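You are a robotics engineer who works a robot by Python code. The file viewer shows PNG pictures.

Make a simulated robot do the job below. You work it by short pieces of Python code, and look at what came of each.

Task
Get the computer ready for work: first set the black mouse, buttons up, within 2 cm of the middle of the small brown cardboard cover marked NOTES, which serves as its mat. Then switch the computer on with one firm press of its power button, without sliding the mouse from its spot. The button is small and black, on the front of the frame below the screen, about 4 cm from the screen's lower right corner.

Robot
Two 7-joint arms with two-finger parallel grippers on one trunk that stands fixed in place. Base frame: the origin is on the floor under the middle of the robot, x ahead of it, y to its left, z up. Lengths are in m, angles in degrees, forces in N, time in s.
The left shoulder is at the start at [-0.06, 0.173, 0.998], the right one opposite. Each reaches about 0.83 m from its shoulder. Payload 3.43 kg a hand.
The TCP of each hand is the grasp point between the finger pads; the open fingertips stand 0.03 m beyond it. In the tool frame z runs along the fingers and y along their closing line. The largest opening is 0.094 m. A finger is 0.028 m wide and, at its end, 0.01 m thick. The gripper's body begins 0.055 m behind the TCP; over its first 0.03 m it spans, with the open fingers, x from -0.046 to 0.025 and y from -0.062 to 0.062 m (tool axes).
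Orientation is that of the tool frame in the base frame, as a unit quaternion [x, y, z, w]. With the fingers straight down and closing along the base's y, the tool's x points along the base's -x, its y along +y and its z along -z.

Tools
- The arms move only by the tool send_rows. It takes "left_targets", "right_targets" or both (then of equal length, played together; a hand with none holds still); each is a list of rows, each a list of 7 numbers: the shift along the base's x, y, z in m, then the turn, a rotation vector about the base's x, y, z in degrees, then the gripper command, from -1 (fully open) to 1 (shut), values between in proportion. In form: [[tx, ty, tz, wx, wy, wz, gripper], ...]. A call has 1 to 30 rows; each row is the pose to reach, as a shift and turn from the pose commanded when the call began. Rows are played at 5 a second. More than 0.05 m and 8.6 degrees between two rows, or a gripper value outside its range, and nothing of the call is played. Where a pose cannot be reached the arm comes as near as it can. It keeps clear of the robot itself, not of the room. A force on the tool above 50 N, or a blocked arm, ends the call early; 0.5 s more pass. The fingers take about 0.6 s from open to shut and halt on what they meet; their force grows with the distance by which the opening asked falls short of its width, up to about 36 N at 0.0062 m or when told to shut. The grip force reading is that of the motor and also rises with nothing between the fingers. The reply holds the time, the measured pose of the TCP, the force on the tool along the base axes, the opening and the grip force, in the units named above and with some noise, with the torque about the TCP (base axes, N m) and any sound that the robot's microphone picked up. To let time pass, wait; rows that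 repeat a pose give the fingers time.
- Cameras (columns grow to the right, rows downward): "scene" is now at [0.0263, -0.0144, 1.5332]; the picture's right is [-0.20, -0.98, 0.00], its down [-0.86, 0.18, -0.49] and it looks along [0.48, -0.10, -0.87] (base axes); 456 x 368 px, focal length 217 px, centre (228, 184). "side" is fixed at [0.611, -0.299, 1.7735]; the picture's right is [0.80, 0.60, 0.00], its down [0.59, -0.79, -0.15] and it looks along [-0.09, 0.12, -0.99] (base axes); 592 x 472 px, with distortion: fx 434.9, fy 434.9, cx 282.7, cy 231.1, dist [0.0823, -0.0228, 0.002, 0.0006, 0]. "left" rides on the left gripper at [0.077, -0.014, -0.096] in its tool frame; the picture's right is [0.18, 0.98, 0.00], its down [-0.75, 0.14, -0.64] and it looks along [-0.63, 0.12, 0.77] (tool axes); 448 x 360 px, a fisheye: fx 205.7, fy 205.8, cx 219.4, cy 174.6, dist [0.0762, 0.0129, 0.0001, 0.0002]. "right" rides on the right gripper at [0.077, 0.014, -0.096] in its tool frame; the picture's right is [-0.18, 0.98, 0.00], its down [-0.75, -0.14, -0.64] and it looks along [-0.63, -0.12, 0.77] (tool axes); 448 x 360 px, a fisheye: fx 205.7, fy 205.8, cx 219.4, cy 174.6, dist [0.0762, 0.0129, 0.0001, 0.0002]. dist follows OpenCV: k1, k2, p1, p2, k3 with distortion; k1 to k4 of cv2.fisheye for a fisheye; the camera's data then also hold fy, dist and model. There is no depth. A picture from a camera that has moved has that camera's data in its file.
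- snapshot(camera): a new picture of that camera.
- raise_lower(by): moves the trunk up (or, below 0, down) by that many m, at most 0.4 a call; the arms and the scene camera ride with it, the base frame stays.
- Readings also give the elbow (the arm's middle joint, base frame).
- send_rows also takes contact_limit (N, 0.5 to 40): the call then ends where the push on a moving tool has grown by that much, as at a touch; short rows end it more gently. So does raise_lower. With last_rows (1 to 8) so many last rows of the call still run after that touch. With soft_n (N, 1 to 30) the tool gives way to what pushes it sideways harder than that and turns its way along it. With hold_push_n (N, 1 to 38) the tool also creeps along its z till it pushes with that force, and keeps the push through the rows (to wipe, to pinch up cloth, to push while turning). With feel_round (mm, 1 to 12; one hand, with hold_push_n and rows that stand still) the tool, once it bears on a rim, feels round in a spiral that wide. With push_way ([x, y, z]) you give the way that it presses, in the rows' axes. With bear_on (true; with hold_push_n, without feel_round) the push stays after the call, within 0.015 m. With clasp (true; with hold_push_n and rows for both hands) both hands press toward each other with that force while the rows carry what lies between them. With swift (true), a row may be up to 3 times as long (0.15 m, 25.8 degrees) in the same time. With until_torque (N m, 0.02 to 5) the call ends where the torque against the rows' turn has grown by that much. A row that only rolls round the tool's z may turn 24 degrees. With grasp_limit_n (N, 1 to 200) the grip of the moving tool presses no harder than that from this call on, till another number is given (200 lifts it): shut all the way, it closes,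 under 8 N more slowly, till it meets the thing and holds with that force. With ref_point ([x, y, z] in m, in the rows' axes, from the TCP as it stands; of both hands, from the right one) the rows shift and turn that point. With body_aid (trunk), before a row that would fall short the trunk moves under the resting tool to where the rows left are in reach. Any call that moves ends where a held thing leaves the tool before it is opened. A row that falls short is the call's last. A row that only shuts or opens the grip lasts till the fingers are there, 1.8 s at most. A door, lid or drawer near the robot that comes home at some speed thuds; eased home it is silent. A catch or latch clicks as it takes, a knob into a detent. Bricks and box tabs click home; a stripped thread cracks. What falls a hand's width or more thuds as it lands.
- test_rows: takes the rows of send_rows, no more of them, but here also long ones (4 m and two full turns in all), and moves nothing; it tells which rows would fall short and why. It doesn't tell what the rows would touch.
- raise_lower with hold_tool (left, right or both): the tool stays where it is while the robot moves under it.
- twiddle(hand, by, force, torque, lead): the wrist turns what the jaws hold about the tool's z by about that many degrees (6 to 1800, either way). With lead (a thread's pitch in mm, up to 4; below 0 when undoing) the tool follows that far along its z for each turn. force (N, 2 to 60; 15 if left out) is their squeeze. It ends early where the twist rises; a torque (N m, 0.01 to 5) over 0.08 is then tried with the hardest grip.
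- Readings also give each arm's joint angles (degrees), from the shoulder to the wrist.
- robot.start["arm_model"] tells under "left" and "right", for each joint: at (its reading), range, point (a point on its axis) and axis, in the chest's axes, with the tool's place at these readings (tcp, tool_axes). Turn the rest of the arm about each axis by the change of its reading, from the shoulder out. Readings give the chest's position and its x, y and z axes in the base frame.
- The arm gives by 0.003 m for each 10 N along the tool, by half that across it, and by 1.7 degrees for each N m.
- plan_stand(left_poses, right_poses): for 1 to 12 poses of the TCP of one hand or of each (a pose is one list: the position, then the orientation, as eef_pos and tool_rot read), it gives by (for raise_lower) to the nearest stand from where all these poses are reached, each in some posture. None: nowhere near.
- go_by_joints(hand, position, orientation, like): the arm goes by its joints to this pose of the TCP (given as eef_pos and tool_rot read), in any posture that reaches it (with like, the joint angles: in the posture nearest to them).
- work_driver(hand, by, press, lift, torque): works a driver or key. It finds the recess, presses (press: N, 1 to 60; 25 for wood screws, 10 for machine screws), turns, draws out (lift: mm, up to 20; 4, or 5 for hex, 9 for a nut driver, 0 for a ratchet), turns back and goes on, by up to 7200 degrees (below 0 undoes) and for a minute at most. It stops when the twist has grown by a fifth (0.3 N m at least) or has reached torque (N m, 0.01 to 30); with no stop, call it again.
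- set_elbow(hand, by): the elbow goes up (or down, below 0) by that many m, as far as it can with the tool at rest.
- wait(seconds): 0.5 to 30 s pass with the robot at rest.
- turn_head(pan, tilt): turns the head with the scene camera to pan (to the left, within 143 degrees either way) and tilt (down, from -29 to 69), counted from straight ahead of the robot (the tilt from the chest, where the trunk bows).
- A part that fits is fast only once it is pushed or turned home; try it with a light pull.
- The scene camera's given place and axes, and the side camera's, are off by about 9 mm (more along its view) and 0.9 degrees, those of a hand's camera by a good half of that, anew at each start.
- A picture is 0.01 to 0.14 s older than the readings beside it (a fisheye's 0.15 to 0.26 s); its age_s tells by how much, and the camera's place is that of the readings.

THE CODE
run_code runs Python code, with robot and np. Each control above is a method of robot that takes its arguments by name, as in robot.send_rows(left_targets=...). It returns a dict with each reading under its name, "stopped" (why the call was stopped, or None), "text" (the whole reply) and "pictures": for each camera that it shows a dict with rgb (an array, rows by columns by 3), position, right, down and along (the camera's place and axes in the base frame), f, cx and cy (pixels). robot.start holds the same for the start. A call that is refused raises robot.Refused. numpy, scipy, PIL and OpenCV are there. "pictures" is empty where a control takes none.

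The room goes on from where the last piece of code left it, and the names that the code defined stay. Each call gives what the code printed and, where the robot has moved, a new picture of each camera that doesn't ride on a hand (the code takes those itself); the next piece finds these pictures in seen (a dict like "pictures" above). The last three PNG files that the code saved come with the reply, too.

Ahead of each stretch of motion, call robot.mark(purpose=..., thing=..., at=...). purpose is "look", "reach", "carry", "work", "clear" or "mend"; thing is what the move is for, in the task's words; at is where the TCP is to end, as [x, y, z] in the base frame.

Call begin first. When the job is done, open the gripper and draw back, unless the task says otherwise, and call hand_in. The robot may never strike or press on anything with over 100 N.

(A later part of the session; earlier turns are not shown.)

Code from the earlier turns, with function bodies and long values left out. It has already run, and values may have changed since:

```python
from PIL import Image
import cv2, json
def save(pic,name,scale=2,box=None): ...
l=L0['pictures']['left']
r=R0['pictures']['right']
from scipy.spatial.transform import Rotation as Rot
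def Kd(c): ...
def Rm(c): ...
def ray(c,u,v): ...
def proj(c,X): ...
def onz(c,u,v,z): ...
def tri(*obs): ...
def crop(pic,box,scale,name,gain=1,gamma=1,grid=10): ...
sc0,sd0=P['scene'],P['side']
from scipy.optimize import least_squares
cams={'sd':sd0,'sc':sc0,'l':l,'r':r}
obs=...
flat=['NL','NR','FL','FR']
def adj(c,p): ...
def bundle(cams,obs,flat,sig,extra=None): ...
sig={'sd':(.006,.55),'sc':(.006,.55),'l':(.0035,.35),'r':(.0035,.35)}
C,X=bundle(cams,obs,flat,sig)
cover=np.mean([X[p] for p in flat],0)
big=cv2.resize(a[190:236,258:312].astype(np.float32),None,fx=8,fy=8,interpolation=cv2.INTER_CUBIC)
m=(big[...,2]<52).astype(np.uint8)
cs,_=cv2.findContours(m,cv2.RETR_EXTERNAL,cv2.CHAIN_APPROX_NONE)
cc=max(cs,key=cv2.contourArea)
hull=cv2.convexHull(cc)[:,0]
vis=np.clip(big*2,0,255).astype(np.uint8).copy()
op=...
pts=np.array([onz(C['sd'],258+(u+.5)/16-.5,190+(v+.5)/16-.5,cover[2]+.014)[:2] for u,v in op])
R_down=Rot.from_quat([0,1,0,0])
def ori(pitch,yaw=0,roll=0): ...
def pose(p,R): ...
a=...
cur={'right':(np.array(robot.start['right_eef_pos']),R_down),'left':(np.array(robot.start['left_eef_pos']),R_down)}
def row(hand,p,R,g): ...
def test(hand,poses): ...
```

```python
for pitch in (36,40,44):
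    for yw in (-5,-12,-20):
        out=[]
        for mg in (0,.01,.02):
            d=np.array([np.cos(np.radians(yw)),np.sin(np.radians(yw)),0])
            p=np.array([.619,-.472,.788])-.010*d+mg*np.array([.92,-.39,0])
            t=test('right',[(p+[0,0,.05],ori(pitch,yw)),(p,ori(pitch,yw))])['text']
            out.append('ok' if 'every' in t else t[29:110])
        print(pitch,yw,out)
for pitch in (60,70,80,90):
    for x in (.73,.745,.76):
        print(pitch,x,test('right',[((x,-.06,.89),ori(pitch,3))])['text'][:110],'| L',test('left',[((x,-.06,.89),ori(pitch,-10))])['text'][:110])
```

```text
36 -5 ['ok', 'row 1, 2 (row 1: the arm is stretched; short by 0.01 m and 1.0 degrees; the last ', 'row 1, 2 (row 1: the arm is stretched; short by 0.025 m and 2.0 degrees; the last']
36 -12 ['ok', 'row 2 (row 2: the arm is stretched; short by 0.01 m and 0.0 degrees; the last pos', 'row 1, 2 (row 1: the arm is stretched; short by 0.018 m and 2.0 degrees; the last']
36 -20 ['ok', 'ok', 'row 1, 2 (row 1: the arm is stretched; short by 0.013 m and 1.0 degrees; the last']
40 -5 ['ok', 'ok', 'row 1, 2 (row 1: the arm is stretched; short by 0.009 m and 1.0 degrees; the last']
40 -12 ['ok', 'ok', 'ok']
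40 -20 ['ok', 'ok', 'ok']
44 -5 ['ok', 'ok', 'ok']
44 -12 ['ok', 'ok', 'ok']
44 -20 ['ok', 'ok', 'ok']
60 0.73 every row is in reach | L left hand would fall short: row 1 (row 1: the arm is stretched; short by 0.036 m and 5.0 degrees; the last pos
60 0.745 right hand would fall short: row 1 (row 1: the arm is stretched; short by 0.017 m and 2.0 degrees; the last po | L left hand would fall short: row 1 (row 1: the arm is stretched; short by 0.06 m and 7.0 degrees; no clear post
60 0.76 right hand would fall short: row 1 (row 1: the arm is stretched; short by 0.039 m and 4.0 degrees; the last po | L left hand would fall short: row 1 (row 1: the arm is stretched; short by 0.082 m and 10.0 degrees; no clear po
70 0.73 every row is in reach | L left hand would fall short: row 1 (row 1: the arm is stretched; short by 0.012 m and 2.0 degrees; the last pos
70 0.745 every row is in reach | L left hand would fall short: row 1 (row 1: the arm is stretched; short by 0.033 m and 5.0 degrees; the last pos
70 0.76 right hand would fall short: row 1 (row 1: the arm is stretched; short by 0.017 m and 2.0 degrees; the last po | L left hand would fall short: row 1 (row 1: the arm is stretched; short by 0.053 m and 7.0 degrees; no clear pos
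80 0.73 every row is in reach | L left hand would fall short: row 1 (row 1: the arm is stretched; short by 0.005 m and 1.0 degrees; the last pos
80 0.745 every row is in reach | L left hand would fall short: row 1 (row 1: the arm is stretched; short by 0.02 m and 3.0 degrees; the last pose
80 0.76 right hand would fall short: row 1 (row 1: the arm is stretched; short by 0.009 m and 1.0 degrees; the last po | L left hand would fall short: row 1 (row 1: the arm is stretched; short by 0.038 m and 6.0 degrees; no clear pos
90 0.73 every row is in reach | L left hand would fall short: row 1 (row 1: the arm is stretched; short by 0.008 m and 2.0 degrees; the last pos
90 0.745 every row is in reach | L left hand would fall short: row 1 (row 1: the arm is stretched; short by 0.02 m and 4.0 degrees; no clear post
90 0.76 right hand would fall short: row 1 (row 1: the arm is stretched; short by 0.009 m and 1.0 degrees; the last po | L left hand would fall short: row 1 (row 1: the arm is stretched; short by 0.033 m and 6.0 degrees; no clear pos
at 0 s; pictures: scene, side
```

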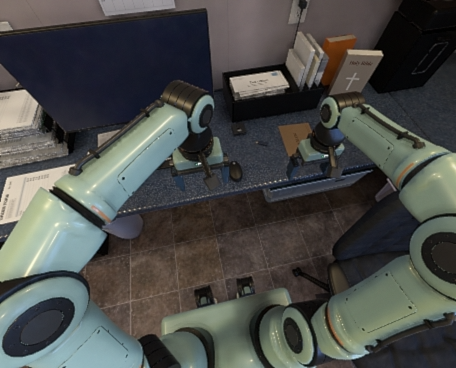

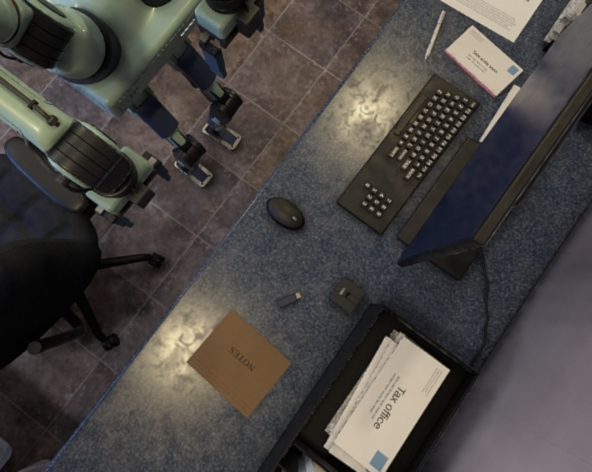

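```python
from scipy.spatial.transform import Slerp
from scipy.interpolate import PchipInterpolator
grip={'right':-1.}
def plan(way,step=.036,ang=6.5,g=None,n=None,hand='right'):
    p0,R0=cur[hand]; ps=np.array([p0]+[np.array(w[0],float) for w in way]); Rs=Rot.concatenate([R0]+[w[1] for w in way])
    seg=[max(np.linalg.norm(ps[i+1]-ps[i])/step,np.degrees((Rs[i+1]*Rs[i].inv()).magnitude())/ang,1e-3) for i in range(len(way))]
    s=np.r_[0,np.cumsum(seg)]; N=n or int(np.ceil(s[-1]))+1
    w=np.minimum(1,np.minimum(np.arange(N)+1,N-np.arange(N))/2.); t=np.cumsum(w)/w.sum()*s[-1]; t[-1]=s[-1]
    f=PchipInterpolator(s,ps); sl=Slerp(s,Rs)
    g0=grip[hand]; g1=g0 if g is None else g
    return [row(hand,f(x),sl(x),float(g0+(g1-g0)*(i+1)/N)) for i,x in enumerate(t)]
def show(a,hand='right'):
    print('t',a['time_s'],'stopped',a['stopped'])
    for k in('eef_pos','tool_rot','contact_force','ft_torque','width','grasp_force','joint angles','elbow'): print(' ',k,a[hand+'_'+k])
    print(' other',[ (k,a[k]) for k in a if k not in('text','pictures','stopped','time_s') and not k.startswith(('left_','right_'))])
def send(rows,hand='right',**kw):
    a=robot.send_rows(**{hand+'_targets':rows},**kw)
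    p0,R0=cur[hand]
    if a['stopped'] is None:
        cur[hand]=(p0+np.array(rows[-1][:3]),Rot.from_rotvec(rows[-1][3:6],degrees=True)*R0)
    else:
        cur[hand]=(np.array(a[hand+'_eef_pos']),Rot.from_quat(a[hand+'_tool_rot']))
    grip[hand]=rows[-1][6]; show(a,hand); return a
pre=np.array([.465,-.1375,.85])
rows=plan([(pre,ori(40))])
t=robot.test_rows(right_targets=rows)['text']; print(len(rows),t)
if 'every' in t:
    robot.mark(purpose='reach',thing='black mouse',at=[.493,-.1375,.787])
    a=send(rows)
    r1=robot.snapshot(camera='right')['pictures']['right']
    crop(r1,(0,0,448,360),3,'a.png',1.2,.7,20)
```

```text
10 every row is in reach
t 2.6 stopped None
  eef_pos [0.4653, -0.1387, 0.8502]
  tool_rot [0.0, 0.94, 0.002, 0.341]
  contact_force [0.0, 0.7, 0.2]
  ft_torque [-0.01, 0.01, -0.01]
  width 0.0938
  grasp_force 0.0
  joint angles [-15.8, 28.5, -9.5, 114.7, -123.2, 18.7, 117.9]
  elbow [0.1551, -0.2219, 1.234]
 other [("right joints allow a turn about the tool's z of", [70.0, -340.0]), ('trunk travel left (down, up)', [-0.275, 0.06]), ('chest position', [-0.089, 0.0006, 1.0019]), ('chest axes', [[0.9892, 0.0, -0.1465], [0.0, 1.0, 0.0], [0.1465, 0.0, 0.9892]]), ('head pan, tilt', [-11.6, 60.9])]
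at 3 s; pictures: scene, side, a.png
```

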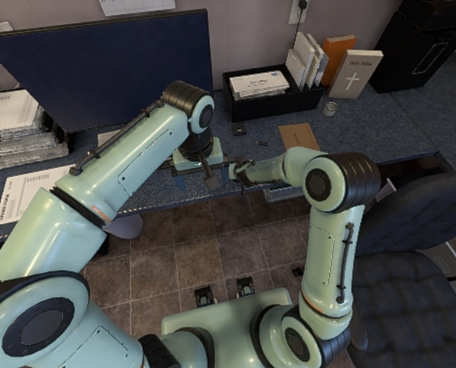

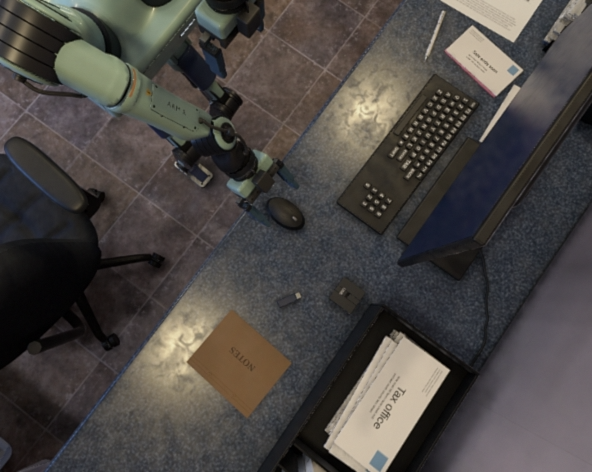

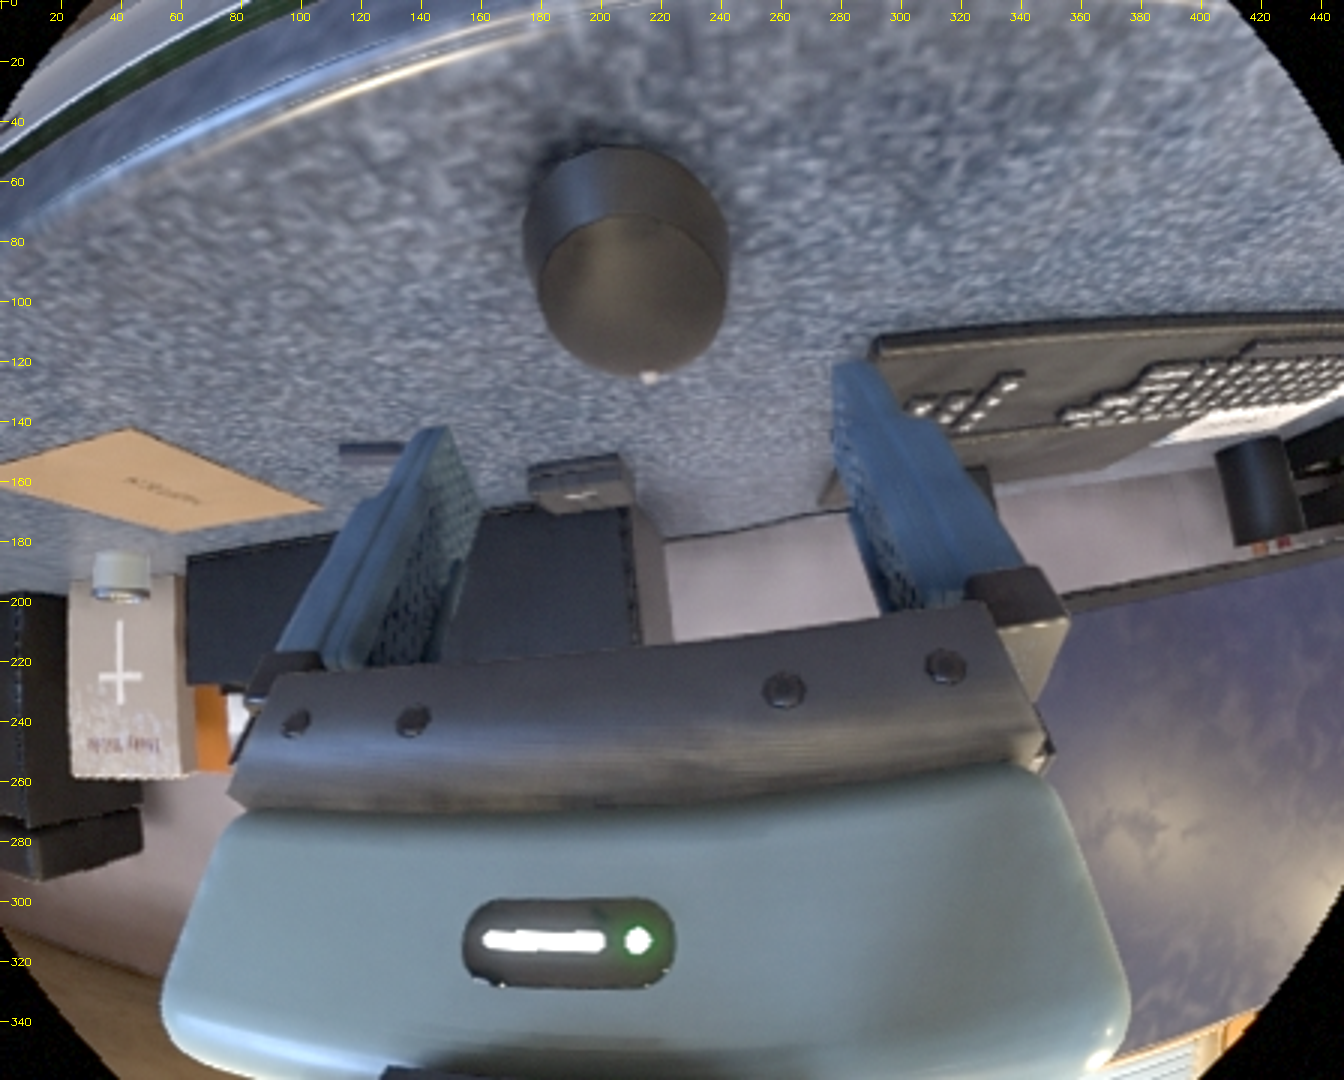

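```python
a1=a
crop(r1,(160,35,260,135),8,'a.png',1.3,.7)
crop(r1,(20,130,230,190),6,'b.png',1.2,.7)
crop(r1,(270,95,448,215),7,'c.png',1.2,.7)
```

```text
at 3 s; pictures: a.png, b.png, c.png
```

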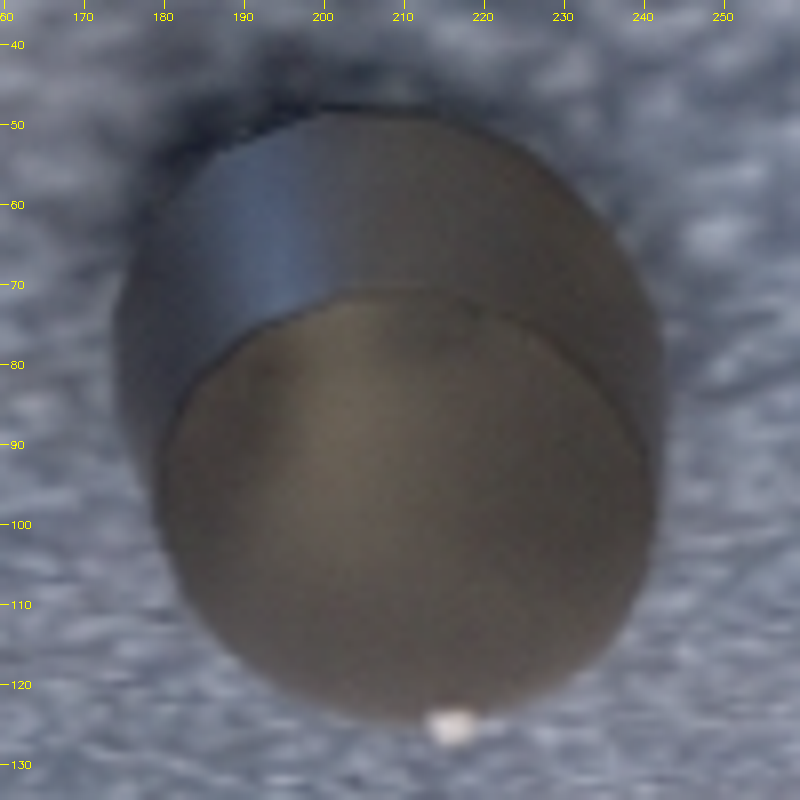

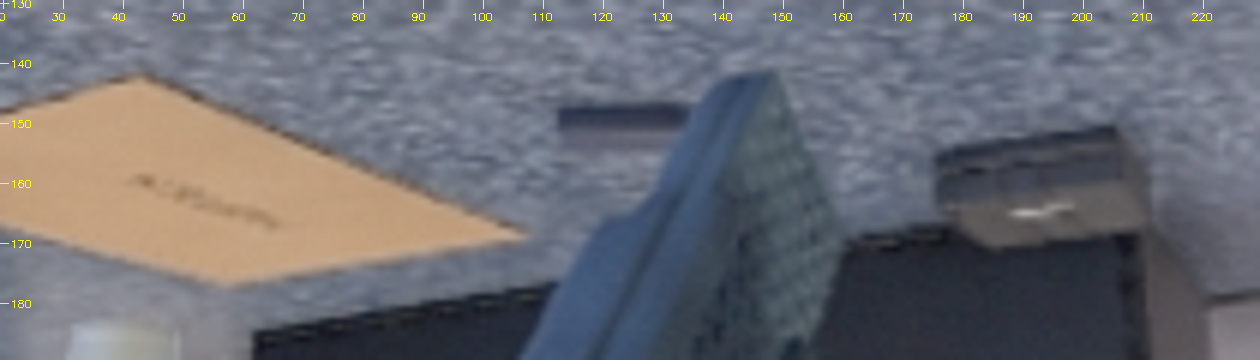

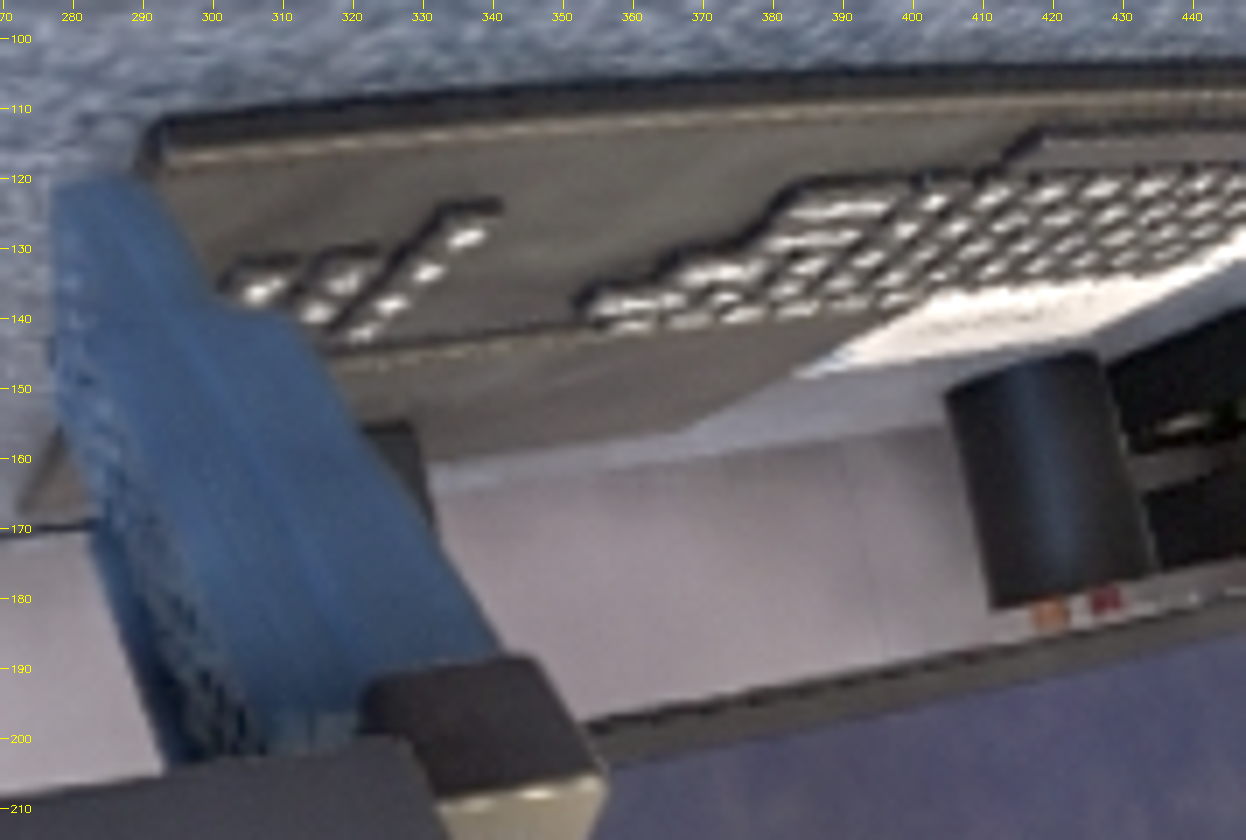

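```python
def adjl(c,p):
    M=Rm(c); return adj(c,np.r_[M@p[:3],M@p[3:]])
def bundle2(cams,obs,flat,quiet=False):
    grp=lambda c:'r' if c.startswith('r') else c
    cn=sorted(set(grp(c) for c in cams)); pn=list(obs); rn=[c for c in cams if c.startswith('r')]
    X0=[tri(*[(cams[c],*uv) for c,uv in obs[p].items()])[0] for p in pn]
    nc=6*len(cn); nr=6*len(rn)
    def unpack(x):
        C={c:adjl(cams[c],x[6*cn.index(grp(c)):][:6]) for c in cams}
        for i,c in enumerate(rn): C[c]=adj(C[c],x[nc+6*i:][:6])
        return C,{p:x[nc+nr+3*i:][:3] for i,p in enumerate(pn)}
    def f(x):
        C,X=unpack(x); res=[]
        for p in pn:
            for c,uv in obs[p].items(): res+=list((proj(C[c],X[p])-uv)/.5)
        for i,c in enumerate(cn): res+=list(x[6*i:6*i+3]/sig[c][0])+list(x[6*i+3:6*i+6]/np.radians(sig[c][1]))
        for i,c in enumerate(rn): res+=list(x[nc+6*i:][:3]/.0007)+list(x[nc+6*i+3:][:3]/np.radians(.15))
        zs=np.array([X[p][2] for p in flat]); res+=list((zs-zs.mean())/.0005)
        return np.array(res)
    s=least_squares(f,np.r_[np.zeros(nc+nr),np.ravel(X0)],loss='soft_l1',f_scale=2,x_scale=.01)
    C,X=unpack(s.x); sd=np.sqrt(np.diag(np.linalg.inv(s.jac.T@s.jac)))
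    for i,c in enumerate(cn): print(c,s.x[6*i:6*i+3],np.degrees(s.x[6*i+3:6*i+6]))
    for i,p in enumerate(pn): print(p,X[p],sd[nc+nr+3*i:][:3],{c:np.round(proj(C[c],X[p])-uv,1).tolist() for c,uv in obs[p].items()})
    return C,X,s.x[6*cn.index('r'):][:6]
cams['r1']=r1
obs['NL']['r1']=(43,142.2); obs['FL']['r1']=(108.5,168.8); obs['FR']['r1']=(57.5,177.5)
obs['wheel']['r1']=(216,125.3); obs['lab']['r1']=(193,164.7); obs['k0']['r1']=(336,128.2); obs['k3']['r1']=(306.5,136)
obs['kbNR']['r1']=(293,117.8); obs['boxNL']['r1']=(209,162.5)
obs.pop('boxNL'); obs.pop('env')
C,X,mr=bundle2(cams,obs,flat)
cover=np.mean([X[p] for p in flat],0); print('cover',cover)
zd=cover[2]-.001
for h in (0.004,.014):
    pts=np.array([onz(C['sd'],258+(u+.5)/16-.5,190+(v+.5)/16-.5,zd+h)[:2] for u,v in op])
    print(cv2.fitEllipse((pts*1000).astype(np.float32)))
for uv in [(205,48),(173.7,76),(243,80),(186,54),(228,55.5)]: print(uv,onz(C['r1'],*uv,zd+.001))
for uv in [(208,71),(179,97),(241.5,95),(212,125)]: print(uv,onz(C['r1'],*uv,zd+.02),onz(C['r1'],*uv,zd+.03))
print('kb bottom',onz(C['r1'],293,111,zd))
# fingertip check
Rt=Rot.from_quat(a1['right_tool_rot']); pt=np.array(a1['right_eef_pos'])
for y in(-.047,.047):
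  for x in(.014,-.014,.01,-.01):
    print(x,y,proj(r1,pt+Rt.apply([x,y,.03])),proj(C['r1'],pt+Rt.apply([x,y,.03])))
```

```text
l [-0.0047  0.0026  0.0013] [-0.054  -0.1467  0.1025]
r [ 0.0019 -0.0008 -0.0101] [ 0.1625  0.9405 -0.1855]
sc [-0.0024  0.0004 -0.0043] [-0.076   0.0753  0.3325]
sd [-0.0015 -0.0001  0.0016] [0.0245 0.0616 0.154 ]
NL [ 0.5292 -0.3869  0.7589] [0.0029 0.0035 0.0038] {'sd': [-0.1, -0.3], 'sc': [0.2, 0.1], 'r': [0.1, 0.2], 'l': [-0.1, 0.1], 'r1': [-0.0, 0.3]}
NR [ 0.5198 -0.537   0.7591] [0.0033 0.0042 0.0039] {'sd': [0.2, -0.0], 'l': [-0.3, -0.1]}
FL [ 0.7099 -0.4002  0.7593] [0.0036 0.0039 0.0039] {'sd': [0.6, 0.1], 'sc': [0.2, 0.2], 'l': [0.6, -0.6], 'r1': [-0.5, 0.0]}
FR [ 0.6993 -0.5495  0.7593] [0.0036 0.0044 0.0039] {'sd': [-0.2, 0.1], 'sc': [-0.1, 0.3], 'l': [0.2, 0.2], 'r1': [0.1, -0.3]}
usb [ 0.633  -0.2729  0.7634] [0.0033 0.0034 0.0042] {'sd': [0.1, -0.0], 'sc': [0.4, -0.3], 'r': [0.1, -0.2]}
lab [ 0.7069 -0.2061  0.7812] [0.0035 0.0034 0.0036] {'sd': [-0.4, 0.2], 'sc': [-0.1, -0.2], 'r1': [0.3, -0.0]}
wheel [ 0.5228 -0.1379  0.7927] [0.0031 0.003  0.0032] {'sd': [-0.1, 0.1], 'sc': [-0.3, 0.0], 'r1': [-0.0, 0.0]}
kbNR [ 0.5777 -0.0438  0.772 ] [0.0033 0.0032 0.0034] {'sd': [-0.0, -0.5], 'l': [-0.2, 0.6], 'r1': [-0.1, -0.2]}
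kbNL [0.5824 0.352  0.7736] [0.0042 0.0057 0.0058] {'sd': [0.1, 0.3], 'r': [0.4, -0.1]}
k0 [0.6116 0.0291 0.7812] [0.0034 0.0034 0.0034] {'sd': [0.1, -0.4], 'l': [-0.0, -0.2], 'r': [-0.3, 0.4], 'r1': [-0.1, -0.1]}
k3 [ 0.6317 -0.0114  0.7812] [0.0034 0.0033 0.0034] {'sd': [-0.0, 0.2], 'l': [-0.3, 0.0], 'r1': [0.3, -0.1]}
k9 [ 0.6712 -0.0118  0.7848] [0.0036 0.0035 0.0042] {'sd': [-0.0, 0.0], 'l': [0.1, 0.0]}
kZ [0.6164 0.3141 0.7855] [0.0042 0.0053 0.0055] {'sd': [-0.0, -0.1], 'r': [-0.2, 0.1]}
scrTR [ 0.7528 -0.1014  1.2351] [0.0037 0.0033 0.0042] {'sd': [-0.0, 0.0], 'sc': [-0.1, -0.0]}
cover [ 0.6146 -0.4684  0.7591]
((496.2469177246094, -136.22935485839844), (62.089141845703125, 103.53260803222656), 90.1854019165039)
((497.3692626953125, -137.8479766845703), (61.474246978759766, 102.5073013305664), 90.18543243408203)
(205, 48) [ 0.4534 -0.1327  0.7591]
(173.7, 76) [ 0.4781 -0.165   0.7591]
(243, 80) [ 0.5026 -0.1053  0.7591]
(186, 54) [ 0.4555 -0.1478  0.7591]
(228, 55.5) [ 0.466  -0.1165  0.7591]
(208, 71) [ 0.4577 -0.133   0.7781] [ 0.4455 -0.1319  0.7881]
(179, 97) [ 0.4838 -0.1628  0.7781] [ 0.469  -0.1587  0.7881]
(241.5, 95) [ 0.4983 -0.1097  0.7781] [ 0.482  -0.1109  0.7881]
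(212, 125) [ 0.5522 -0.145   0.7781] [ 0.5305 -0.1426  0.7881]
kb bottom [ 0.5875 -0.0382  0.7581]
0.014 -0.047 [151.2982 136.8592] [149.9722 141.1364]
-0.014 -0.047 [164.1338 166.9783] [161.8024 169.2978]
0.01 -0.047 [153.2382 141.5117] [151.7546 145.4733]
-0.01 -0.047 [162.4086 163.0185] [160.2065 165.582 ]
0.014 0.047 [284.1239 114.5417] [274.1924 121.1085]
-0.014 0.047 [284.3383 148.9092] [274.794  152.9278]
0.01 0.047 [284.2158 119.8739] [274.3289 126.03  ]
-0.01 0.047 [284.3612 144.4129] [274.7529 148.7492]
at 3 s; pictures: none, as the robot has not moved
```

```python
gp=np.array([.490,-.137,.7955])
robot.mark(purpose='reach',thing='black mouse',at=gp.tolist())
rows=plan([(gp,ori(40))],step=.016)
print(len(rows))
a2=send(rows)
r2=robot.snapshot(camera='right')['pictures']['right']
crop(r2,(60,40,400,260),4,'a.png',1.2,.7,20)
```

```text
5
t 4.2 stopped None
  eef_pos [0.4907, -0.1395, 0.7955]
  tool_rot [0.0, 0.94, 0.002, 0.341]
  contact_force [0.2, -0.1, -0.3]
  ft_torque [0.0, 0.01, -0.03]
  width 0.0938
  grasp_force 0.1
  joint angles [-7.5, 38.3, -3.1, 108.1, -133.1, 21.5, 124.7]
  elbow [0.1966, -0.227, 1.1867]
 other [("right joints allow a turn about the tool's z of", [140.0, -340.0]), ('trunk travel left (down, up)', [-0.275, 0.06]), ('chest position', [-0.0889, 0.0006, 1.0019]), ('chest axes', [[0.9892, 0.0, -0.1466], [0.0, 1.0, 0.0], [0.1466, 0.0, 0.9892]]), ('head pan, tilt', [-11.6, 60.9])]
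at 4 s; pictures: scene, side, a.png
```

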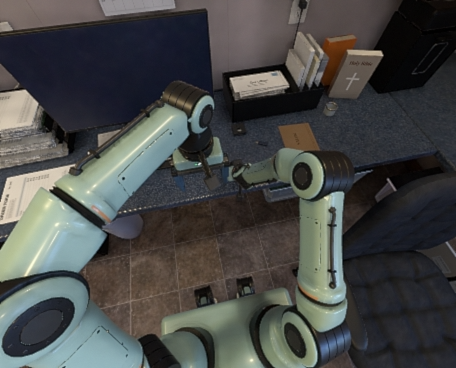

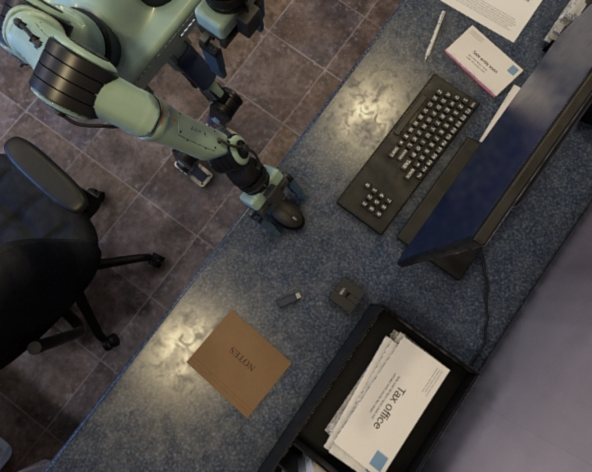

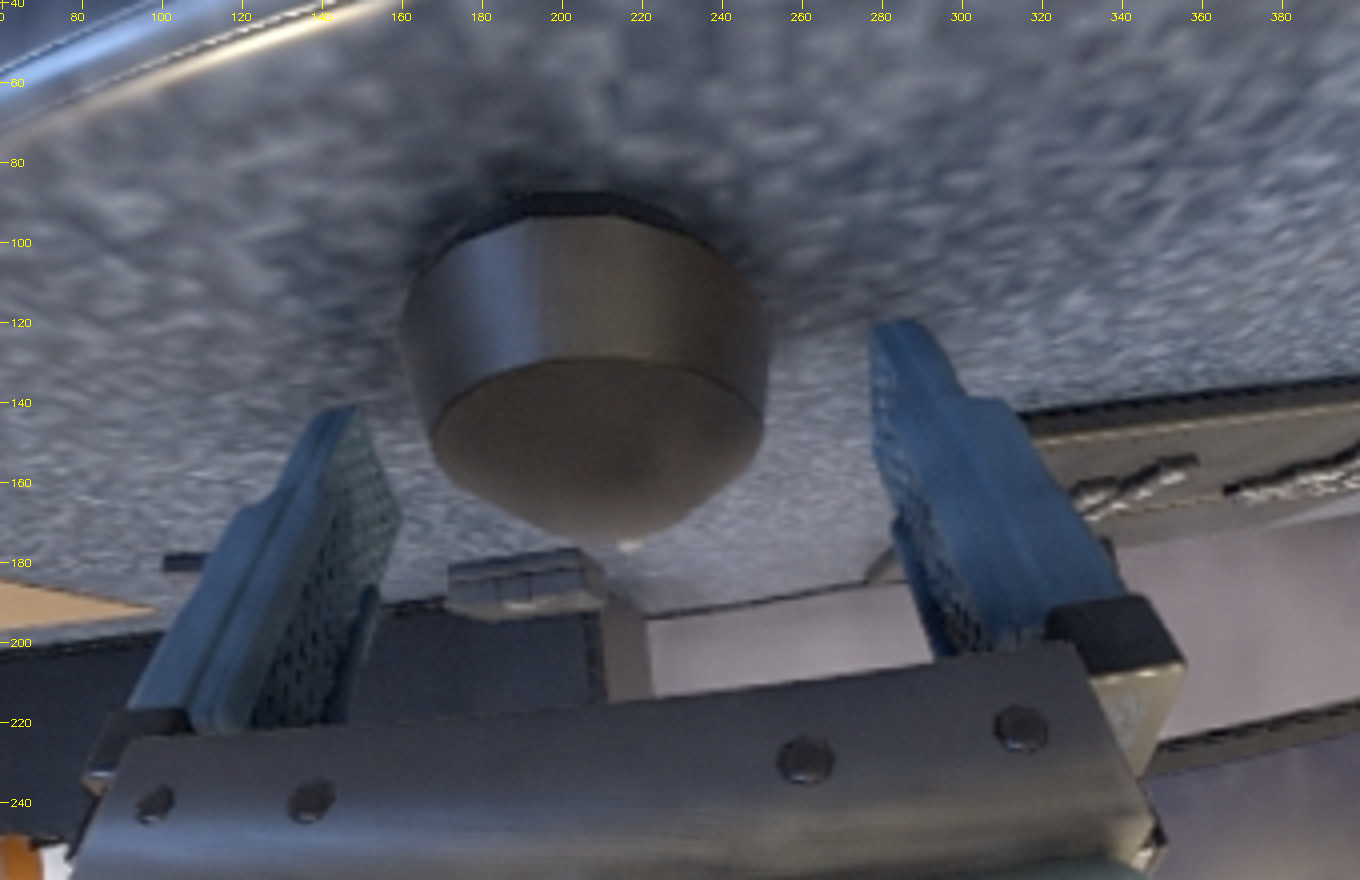

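```python
c2=adjl(r2,mr)
print('rear bottom',tri((c2,202,87.3),(C['r1'],204.5,47.5)), 'shoulder',tri((c2,205.5,128.7),(C['r1'],207.5,71)),'wheel',tri((c2,216.5,176.3),(C['r1'],216,126.5)))
def onx(c,u,v,x):
    o,d=ray(c,u,v); return o+d*(x-o[0])/d[0]
for uv in [(159.5,120),(251.7,120),(148.7,141.3),(277.5,120)]: print(uv,onx(c2,*uv,.493),onx(c2,*uv,.4993))
```

```text
rear bottom (array([ 0.4569, -0.1345,  0.7545]), [0.0011, 0.0011]) shoulder (array([ 0.4533, -0.1343,  0.7813]), [0.0013, 0.0013]) wheel (array([ 0.5266, -0.1399,  0.7921]), [0.0015, 0.0015])
(159.5, 120) [ 0.493  -0.1752  0.7496] [ 0.4993 -0.1778  0.7461]
(251.7, 120) [ 0.493  -0.1086  0.7622] [ 0.4993 -0.108   0.7594]
(148.7, 141.3) [ 0.493  -0.1845  0.765 ] [ 0.4993 -0.1874  0.7623]
(277.5, 120) [ 0.493  -0.0909  0.7648] [ 0.4993 -0.0894  0.7621]
at 4 s; pictures: none, as the robot has not moved
```

```python
robot.mark(purpose='reach',thing='black mouse',at=gp.tolist())
a3=send([[0,0,0,0,0,0,1]],grasp_limit_n=20)
print(a3['text'][:200])
r3=robot.snapshot(camera='right')['pictures']['right']
crop(r3,(60,40,400,260),4,'a.png',1.2,.7,20)
```

```text
t 6.3 stopped None
  eef_pos [0.4907, -0.1397, 0.7955]
  tool_rot [0.0, 0.94, 0.002, 0.341]
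  contact_force [-0.9, -1.0, -0.6]
  ft_torque [-0.04, 0.0, 0.02]
  width 0.0554
  grasp_force 17.4
  joint angles [-7.4, 38.3, -3.1, 108.1, -133.1, 21.6, 124.7]
  elbow [0.1966, -0.227, 1.1867]
 other [("right joints allow a turn about the tool's z of", [140.0, -340.0]), ('trunk travel left (down, up)', [-0.275, 0.06]), ('chest position', [-0.0889, 0.0006, 1.0019]), ('chest axes', [[0.9892, 0.0, -0.1466], [0.0, 1.0, 0.0], [0.1466, 0.0, 0.9892]]), ('head pan, tilt', [-11.6, 60.9])]
time_s: 6.3
left_eef_pos: [0.2977, -0.0056, 1.1019]
left_tool_rot: [0.0, 1.0, 0.0, 0.0]
left_contact_force: [-0.4, -0.3, 0.5]
left_mean force: [-0.06, -0.14, -0.05]
left_ft_torque: [0.0, -0.01, -0.03]
at 6 s; pictures: scene, side, a.png
```

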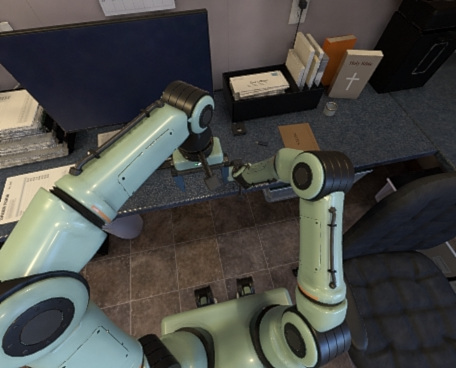

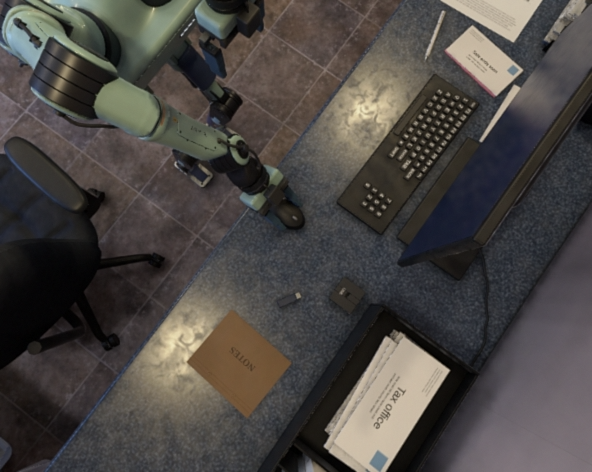

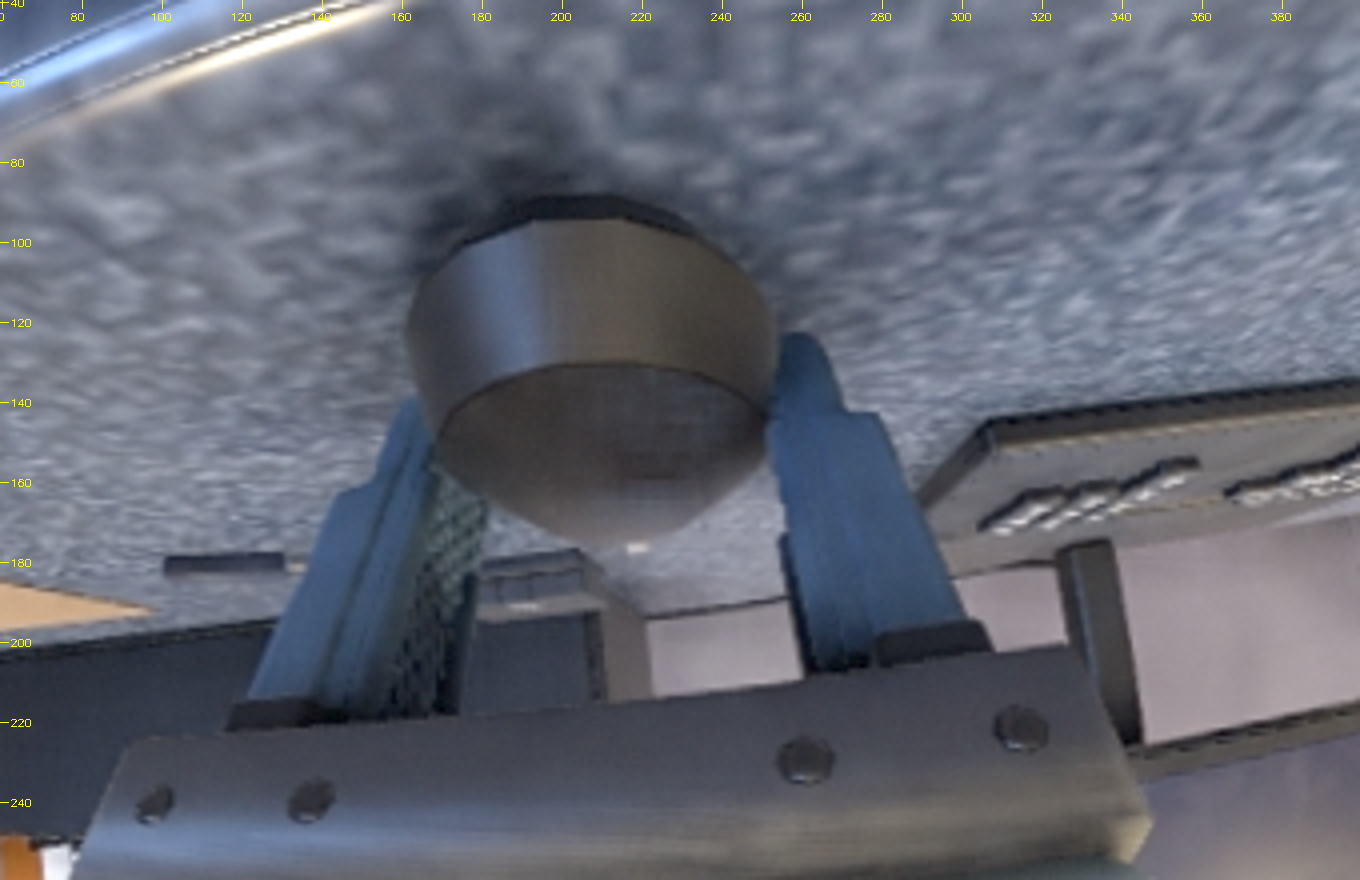

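```python
yw=-12
d=np.array([np.cos(np.radians(yw)),np.sin(np.radians(yw)),0])
place=np.array([cover[0],cover[1],.7965])-.010*d
way=[((.492,-.145,.828),ori(40)),((.52,-.23,.85),ori(40,-3)),((.585,-.41,.848),ori(40,-10)),(place+[0,0,.014],ori(40,yw))]
rows=plan(way,step=.032)
t=robot.test_rows(right_targets=rows)['text']; print(len(rows),t,place)
if 'every' in t:
    robot.mark(purpose='carry',thing='black mouse onto the NOTES cover',at=place.tolist())
    a4=send(rows)
    r4=robot.snapshot(camera='right')['pictures']['right']
    s4=robot.snapshot(camera='side')['pictures']['side']
    crop(r4,(0,0,448,360),3,'a.png',1.2,.7,20)
    crop(s4,(170,290,310,430),6,'b.png',1.2,.7)
```

```text
14 every row is in reach [ 0.6048 -0.4663  0.7965]
t 9.6 stopped None
  eef_pos [0.6045, -0.4668, 0.8107]
  tool_rot [0.099, 0.934, -0.036, 0.34]
  contact_force [0.3, 0.7, -1.5]
  ft_torque [-0.03, 0.03, 0.0]
  width 0.0554
  grasp_force 17.4
  joint angles [6.5, 61.7, -50.0, 45.6, -116.8, -33.8, 132.3]
  elbow [0.2436, -0.2759, 1.0564]
 other [("right joints allow a turn about the tool's z of", [40.0, -320.0]), ('trunk travel left (down, up)', [-0.275, 0.06]), ('chest position', [-0.0894, -0.0003, 1.0032]), ('chest axes', [[0.9891, 0.0, -0.1472], [0.0, 1.0, 0.0], [0.1472, 0.0, 0.9891]]), ('head pan, tilt', [-11.6, 60.9])]
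at 10 s; pictures: scene, side, a.png, b.png
```

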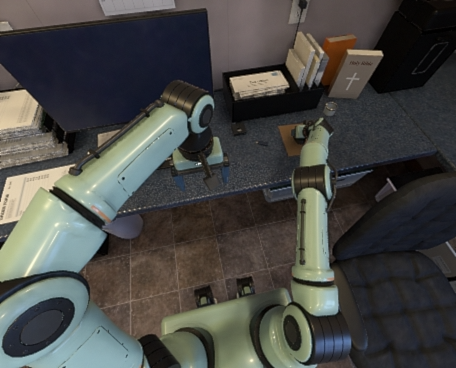

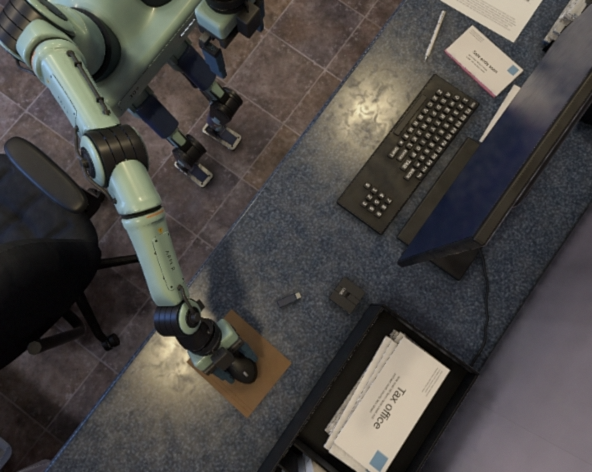

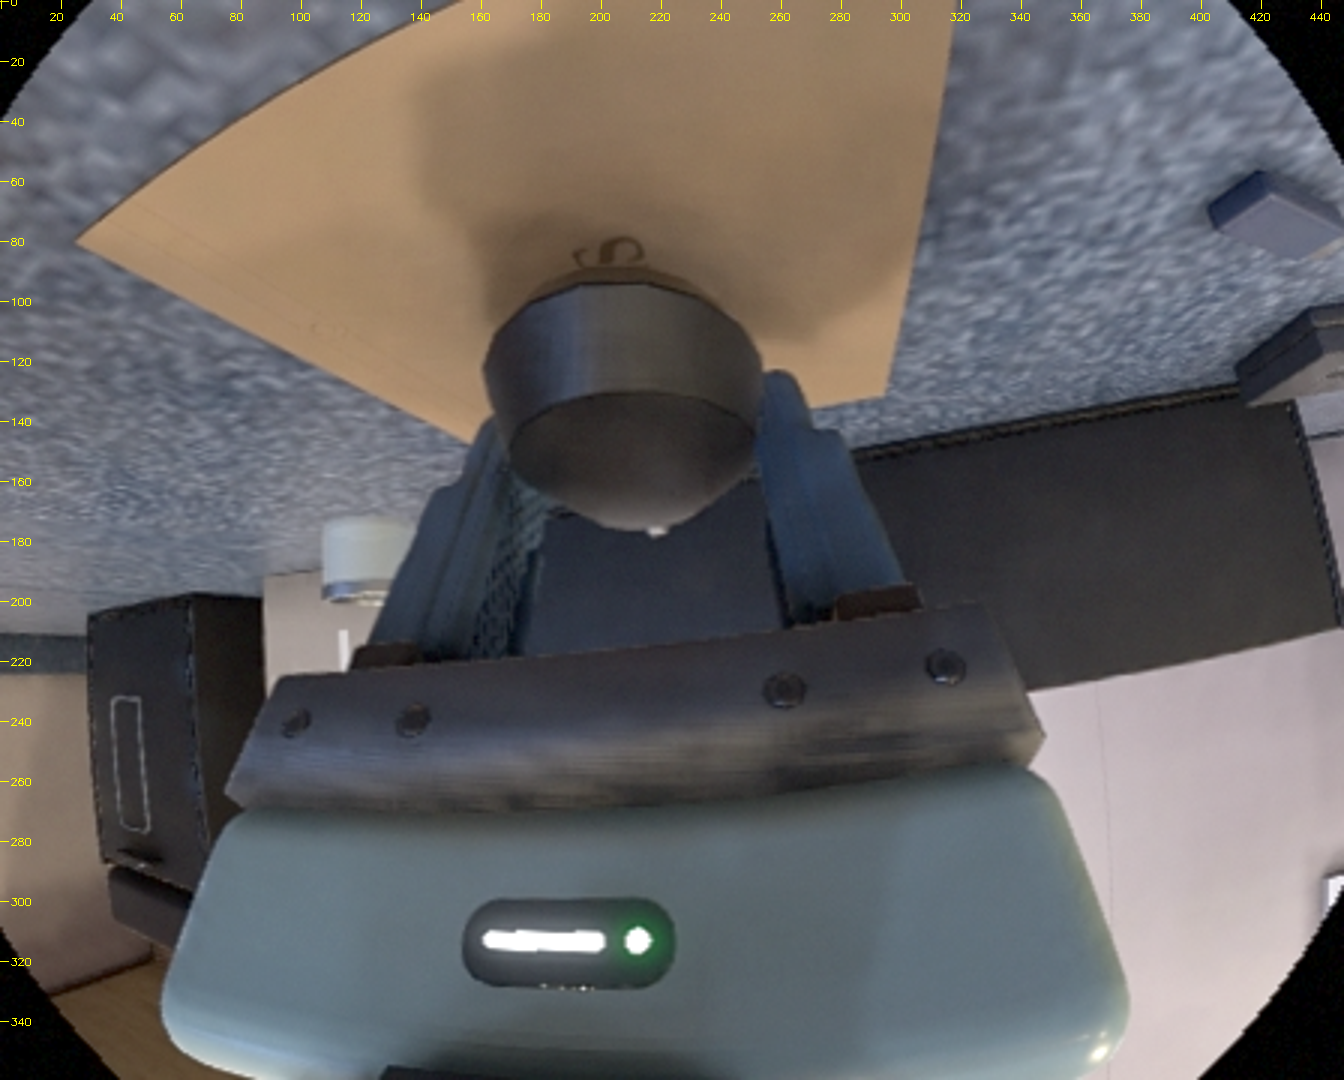

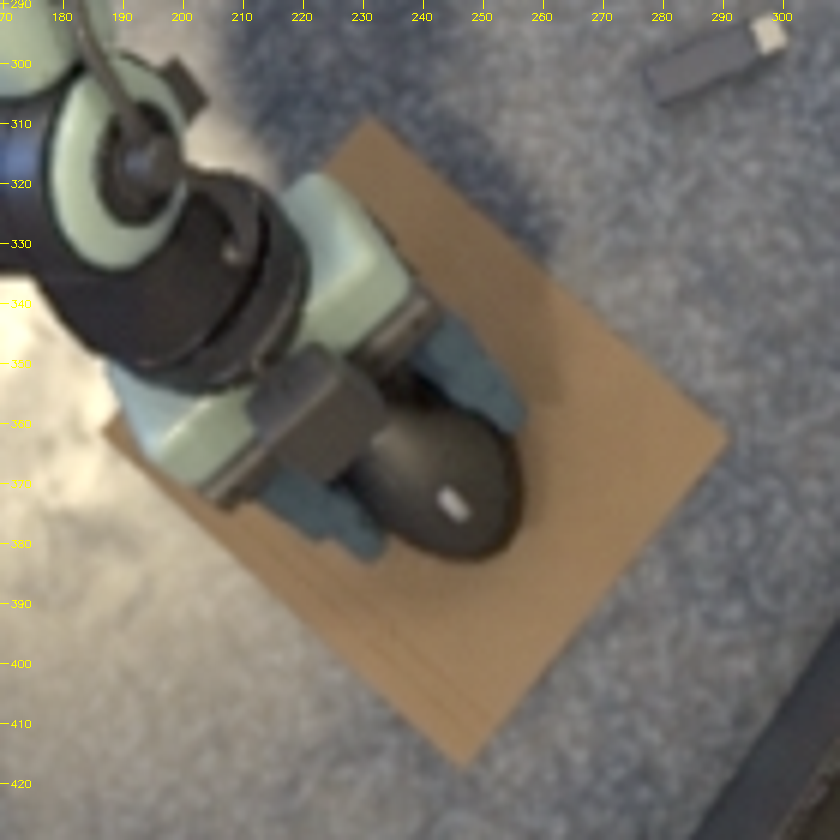

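```python
w=onz(C['sd'],245,373.6,X['wheel'][2]+.0152); mc=w-.0257*d
print('mouse centre',mc,'offset',mc[:2]-cover[:2])
off=cover[:2]-mc[:2]
if np.linalg.norm(off)<.008:
    robot.mark(purpose='carry',thing='black mouse onto the NOTES cover',at=place.tolist())
    rows=[[float(off[0]*min(1,(i+1)/2)),float(off[1]*min(1,(i+1)/2)),-z,0,0,0,1] for i,z in enumerate([.004,.008,.011,.013,.015,.0165,.018])]
    a5=send(rows,contact_limit=2.5)
```

```text
mouse centre [ 0.614  -0.4668  0.8079] offset [-0.0005  0.0016]
t 11.7 stopped stopped in row 7 (right hand): the force on the tool changed by as much as was asked; the commanded pose now lies on the row's line, as far along as the tool got
  eef_pos [0.6065, -0.47, 0.7967]
  tool_rot [0.1, 0.934, -0.036, 0.341]
  contact_force [1.1, -0.1, 0.5]
  ft_torque [0.03, 0.04, -0.01]
  width 0.0554
  grasp_force 17.4
  joint angles [7.8, 63.4, -49.5, 43.9, -116.0, -33.4, 132.0]
  elbow [0.2435, -0.2778, 1.0492]
 other [("right joints allow a turn about the tool's z of", [40.0, -320.0]), ('trunk travel left (down, up)', [-0.275, 0.06]), ('chest position', [-0.0895, -0.0003, 1.0032]), ('chest axes', [[0.9891, 0.0, -0.1471], [0.0, 1.0, 0.0], [0.1471, 0.0, 0.9891]]), ('head pan, tilt', [-11.6, 60.9]), ('stopped in row 7 (right hand)', "the force on the tool changed by as much as was asked; the commanded pose now lies on the row's line, as far along as the tool got")]
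at 12 s; pictures: scene, side
```

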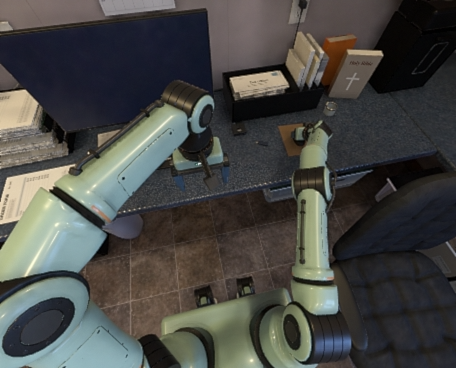

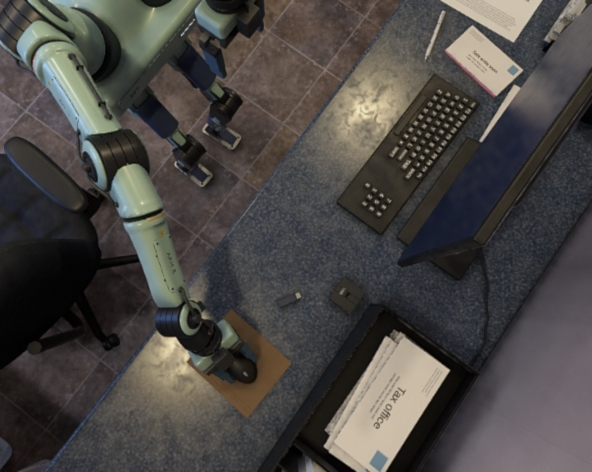

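```python
for z in (.87,.88,.89,.90): print(z,onz(C['sd'],397,262,z),onz(C['sd'],402,256,z))
for x in (.74,.75,.76):
    print(x,'r1 low edge',onx(C['r1'],354,197.3,x),onx(C['r1'],400,187.3,x),'screen edge',onx(C['r1'],357,204,x),onx(C['r1'],400,193.3,x))
    print('   r0',onx(C['r'],368,244,x),onx(C['r'],368,247.5,x),'sc',onx(C['sc'],65.5,132.5,x),onx(C['sc'],120,124,x),onx(C['sc'],212,90,x))
print(onz(C['sd'],544,50,.885),onz(C['sd'],591,71,1.235))
sc5=robot.snapshot(camera='scene')['pictures']['scene']
sd5=robot.snapshot(camera='side')['pictures']['side']
crop(sd5,(385,200,465,280),10,'a.png',1.6,.7)
```

```text
0.87 [ 0.7548 -0.0988  0.87  ] [ 0.756  -0.0824  0.87  ]
0.88 [ 0.7532 -0.101   0.88  ] [ 0.7544 -0.0848  0.88  ]
0.89 [ 0.7515 -0.1032  0.89  ] [ 0.7527 -0.0872  0.89  ]
0.9 [ 0.7499 -0.1055  0.9   ] [ 0.7511 -0.0896  0.9   ]
0.74 r1 low edge [0.74   0.1049 0.8865] [0.74   0.2263 0.8849] screen edge [0.74   0.1092 0.901 ] [0.74   0.223  0.8976]
   r0 [0.74   0.0462 0.8933] [0.74   0.0411 0.9036] sc [0.74   0.4964 0.885 ] [0.74   0.2855 0.8866] [ 0.74   -0.0992  0.9843]
0.75 r1 low edge [0.75   0.1105 0.8867] [0.75   0.2349 0.8851] screen edge [0.75   0.1149 0.9016] [0.75   0.2316 0.8981]
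   r0 [0.75   0.0526 0.8887] [0.75   0.0474 0.8991] sc [0.75   0.5035 0.8759] [0.75   0.2897 0.8775] [ 0.75   -0.1004  0.9765]
0.76 r1 low edge [0.76   0.1161 0.8869] [0.76   0.2435 0.8853] screen edge [0.76   0.1206 0.9022] [0.76   0.2401 0.8986]
   r0 [0.76   0.0589 0.884 ] [0.76   0.0536 0.8947] sc [0.76   0.5106 0.8668] [0.76   0.2938 0.8684] [ 0.76   -0.1017  0.9688]
[0.7415 0.4555 0.885 ] [0.7517 0.1664 1.235 ]
at 12 s; pictures: a.png
```

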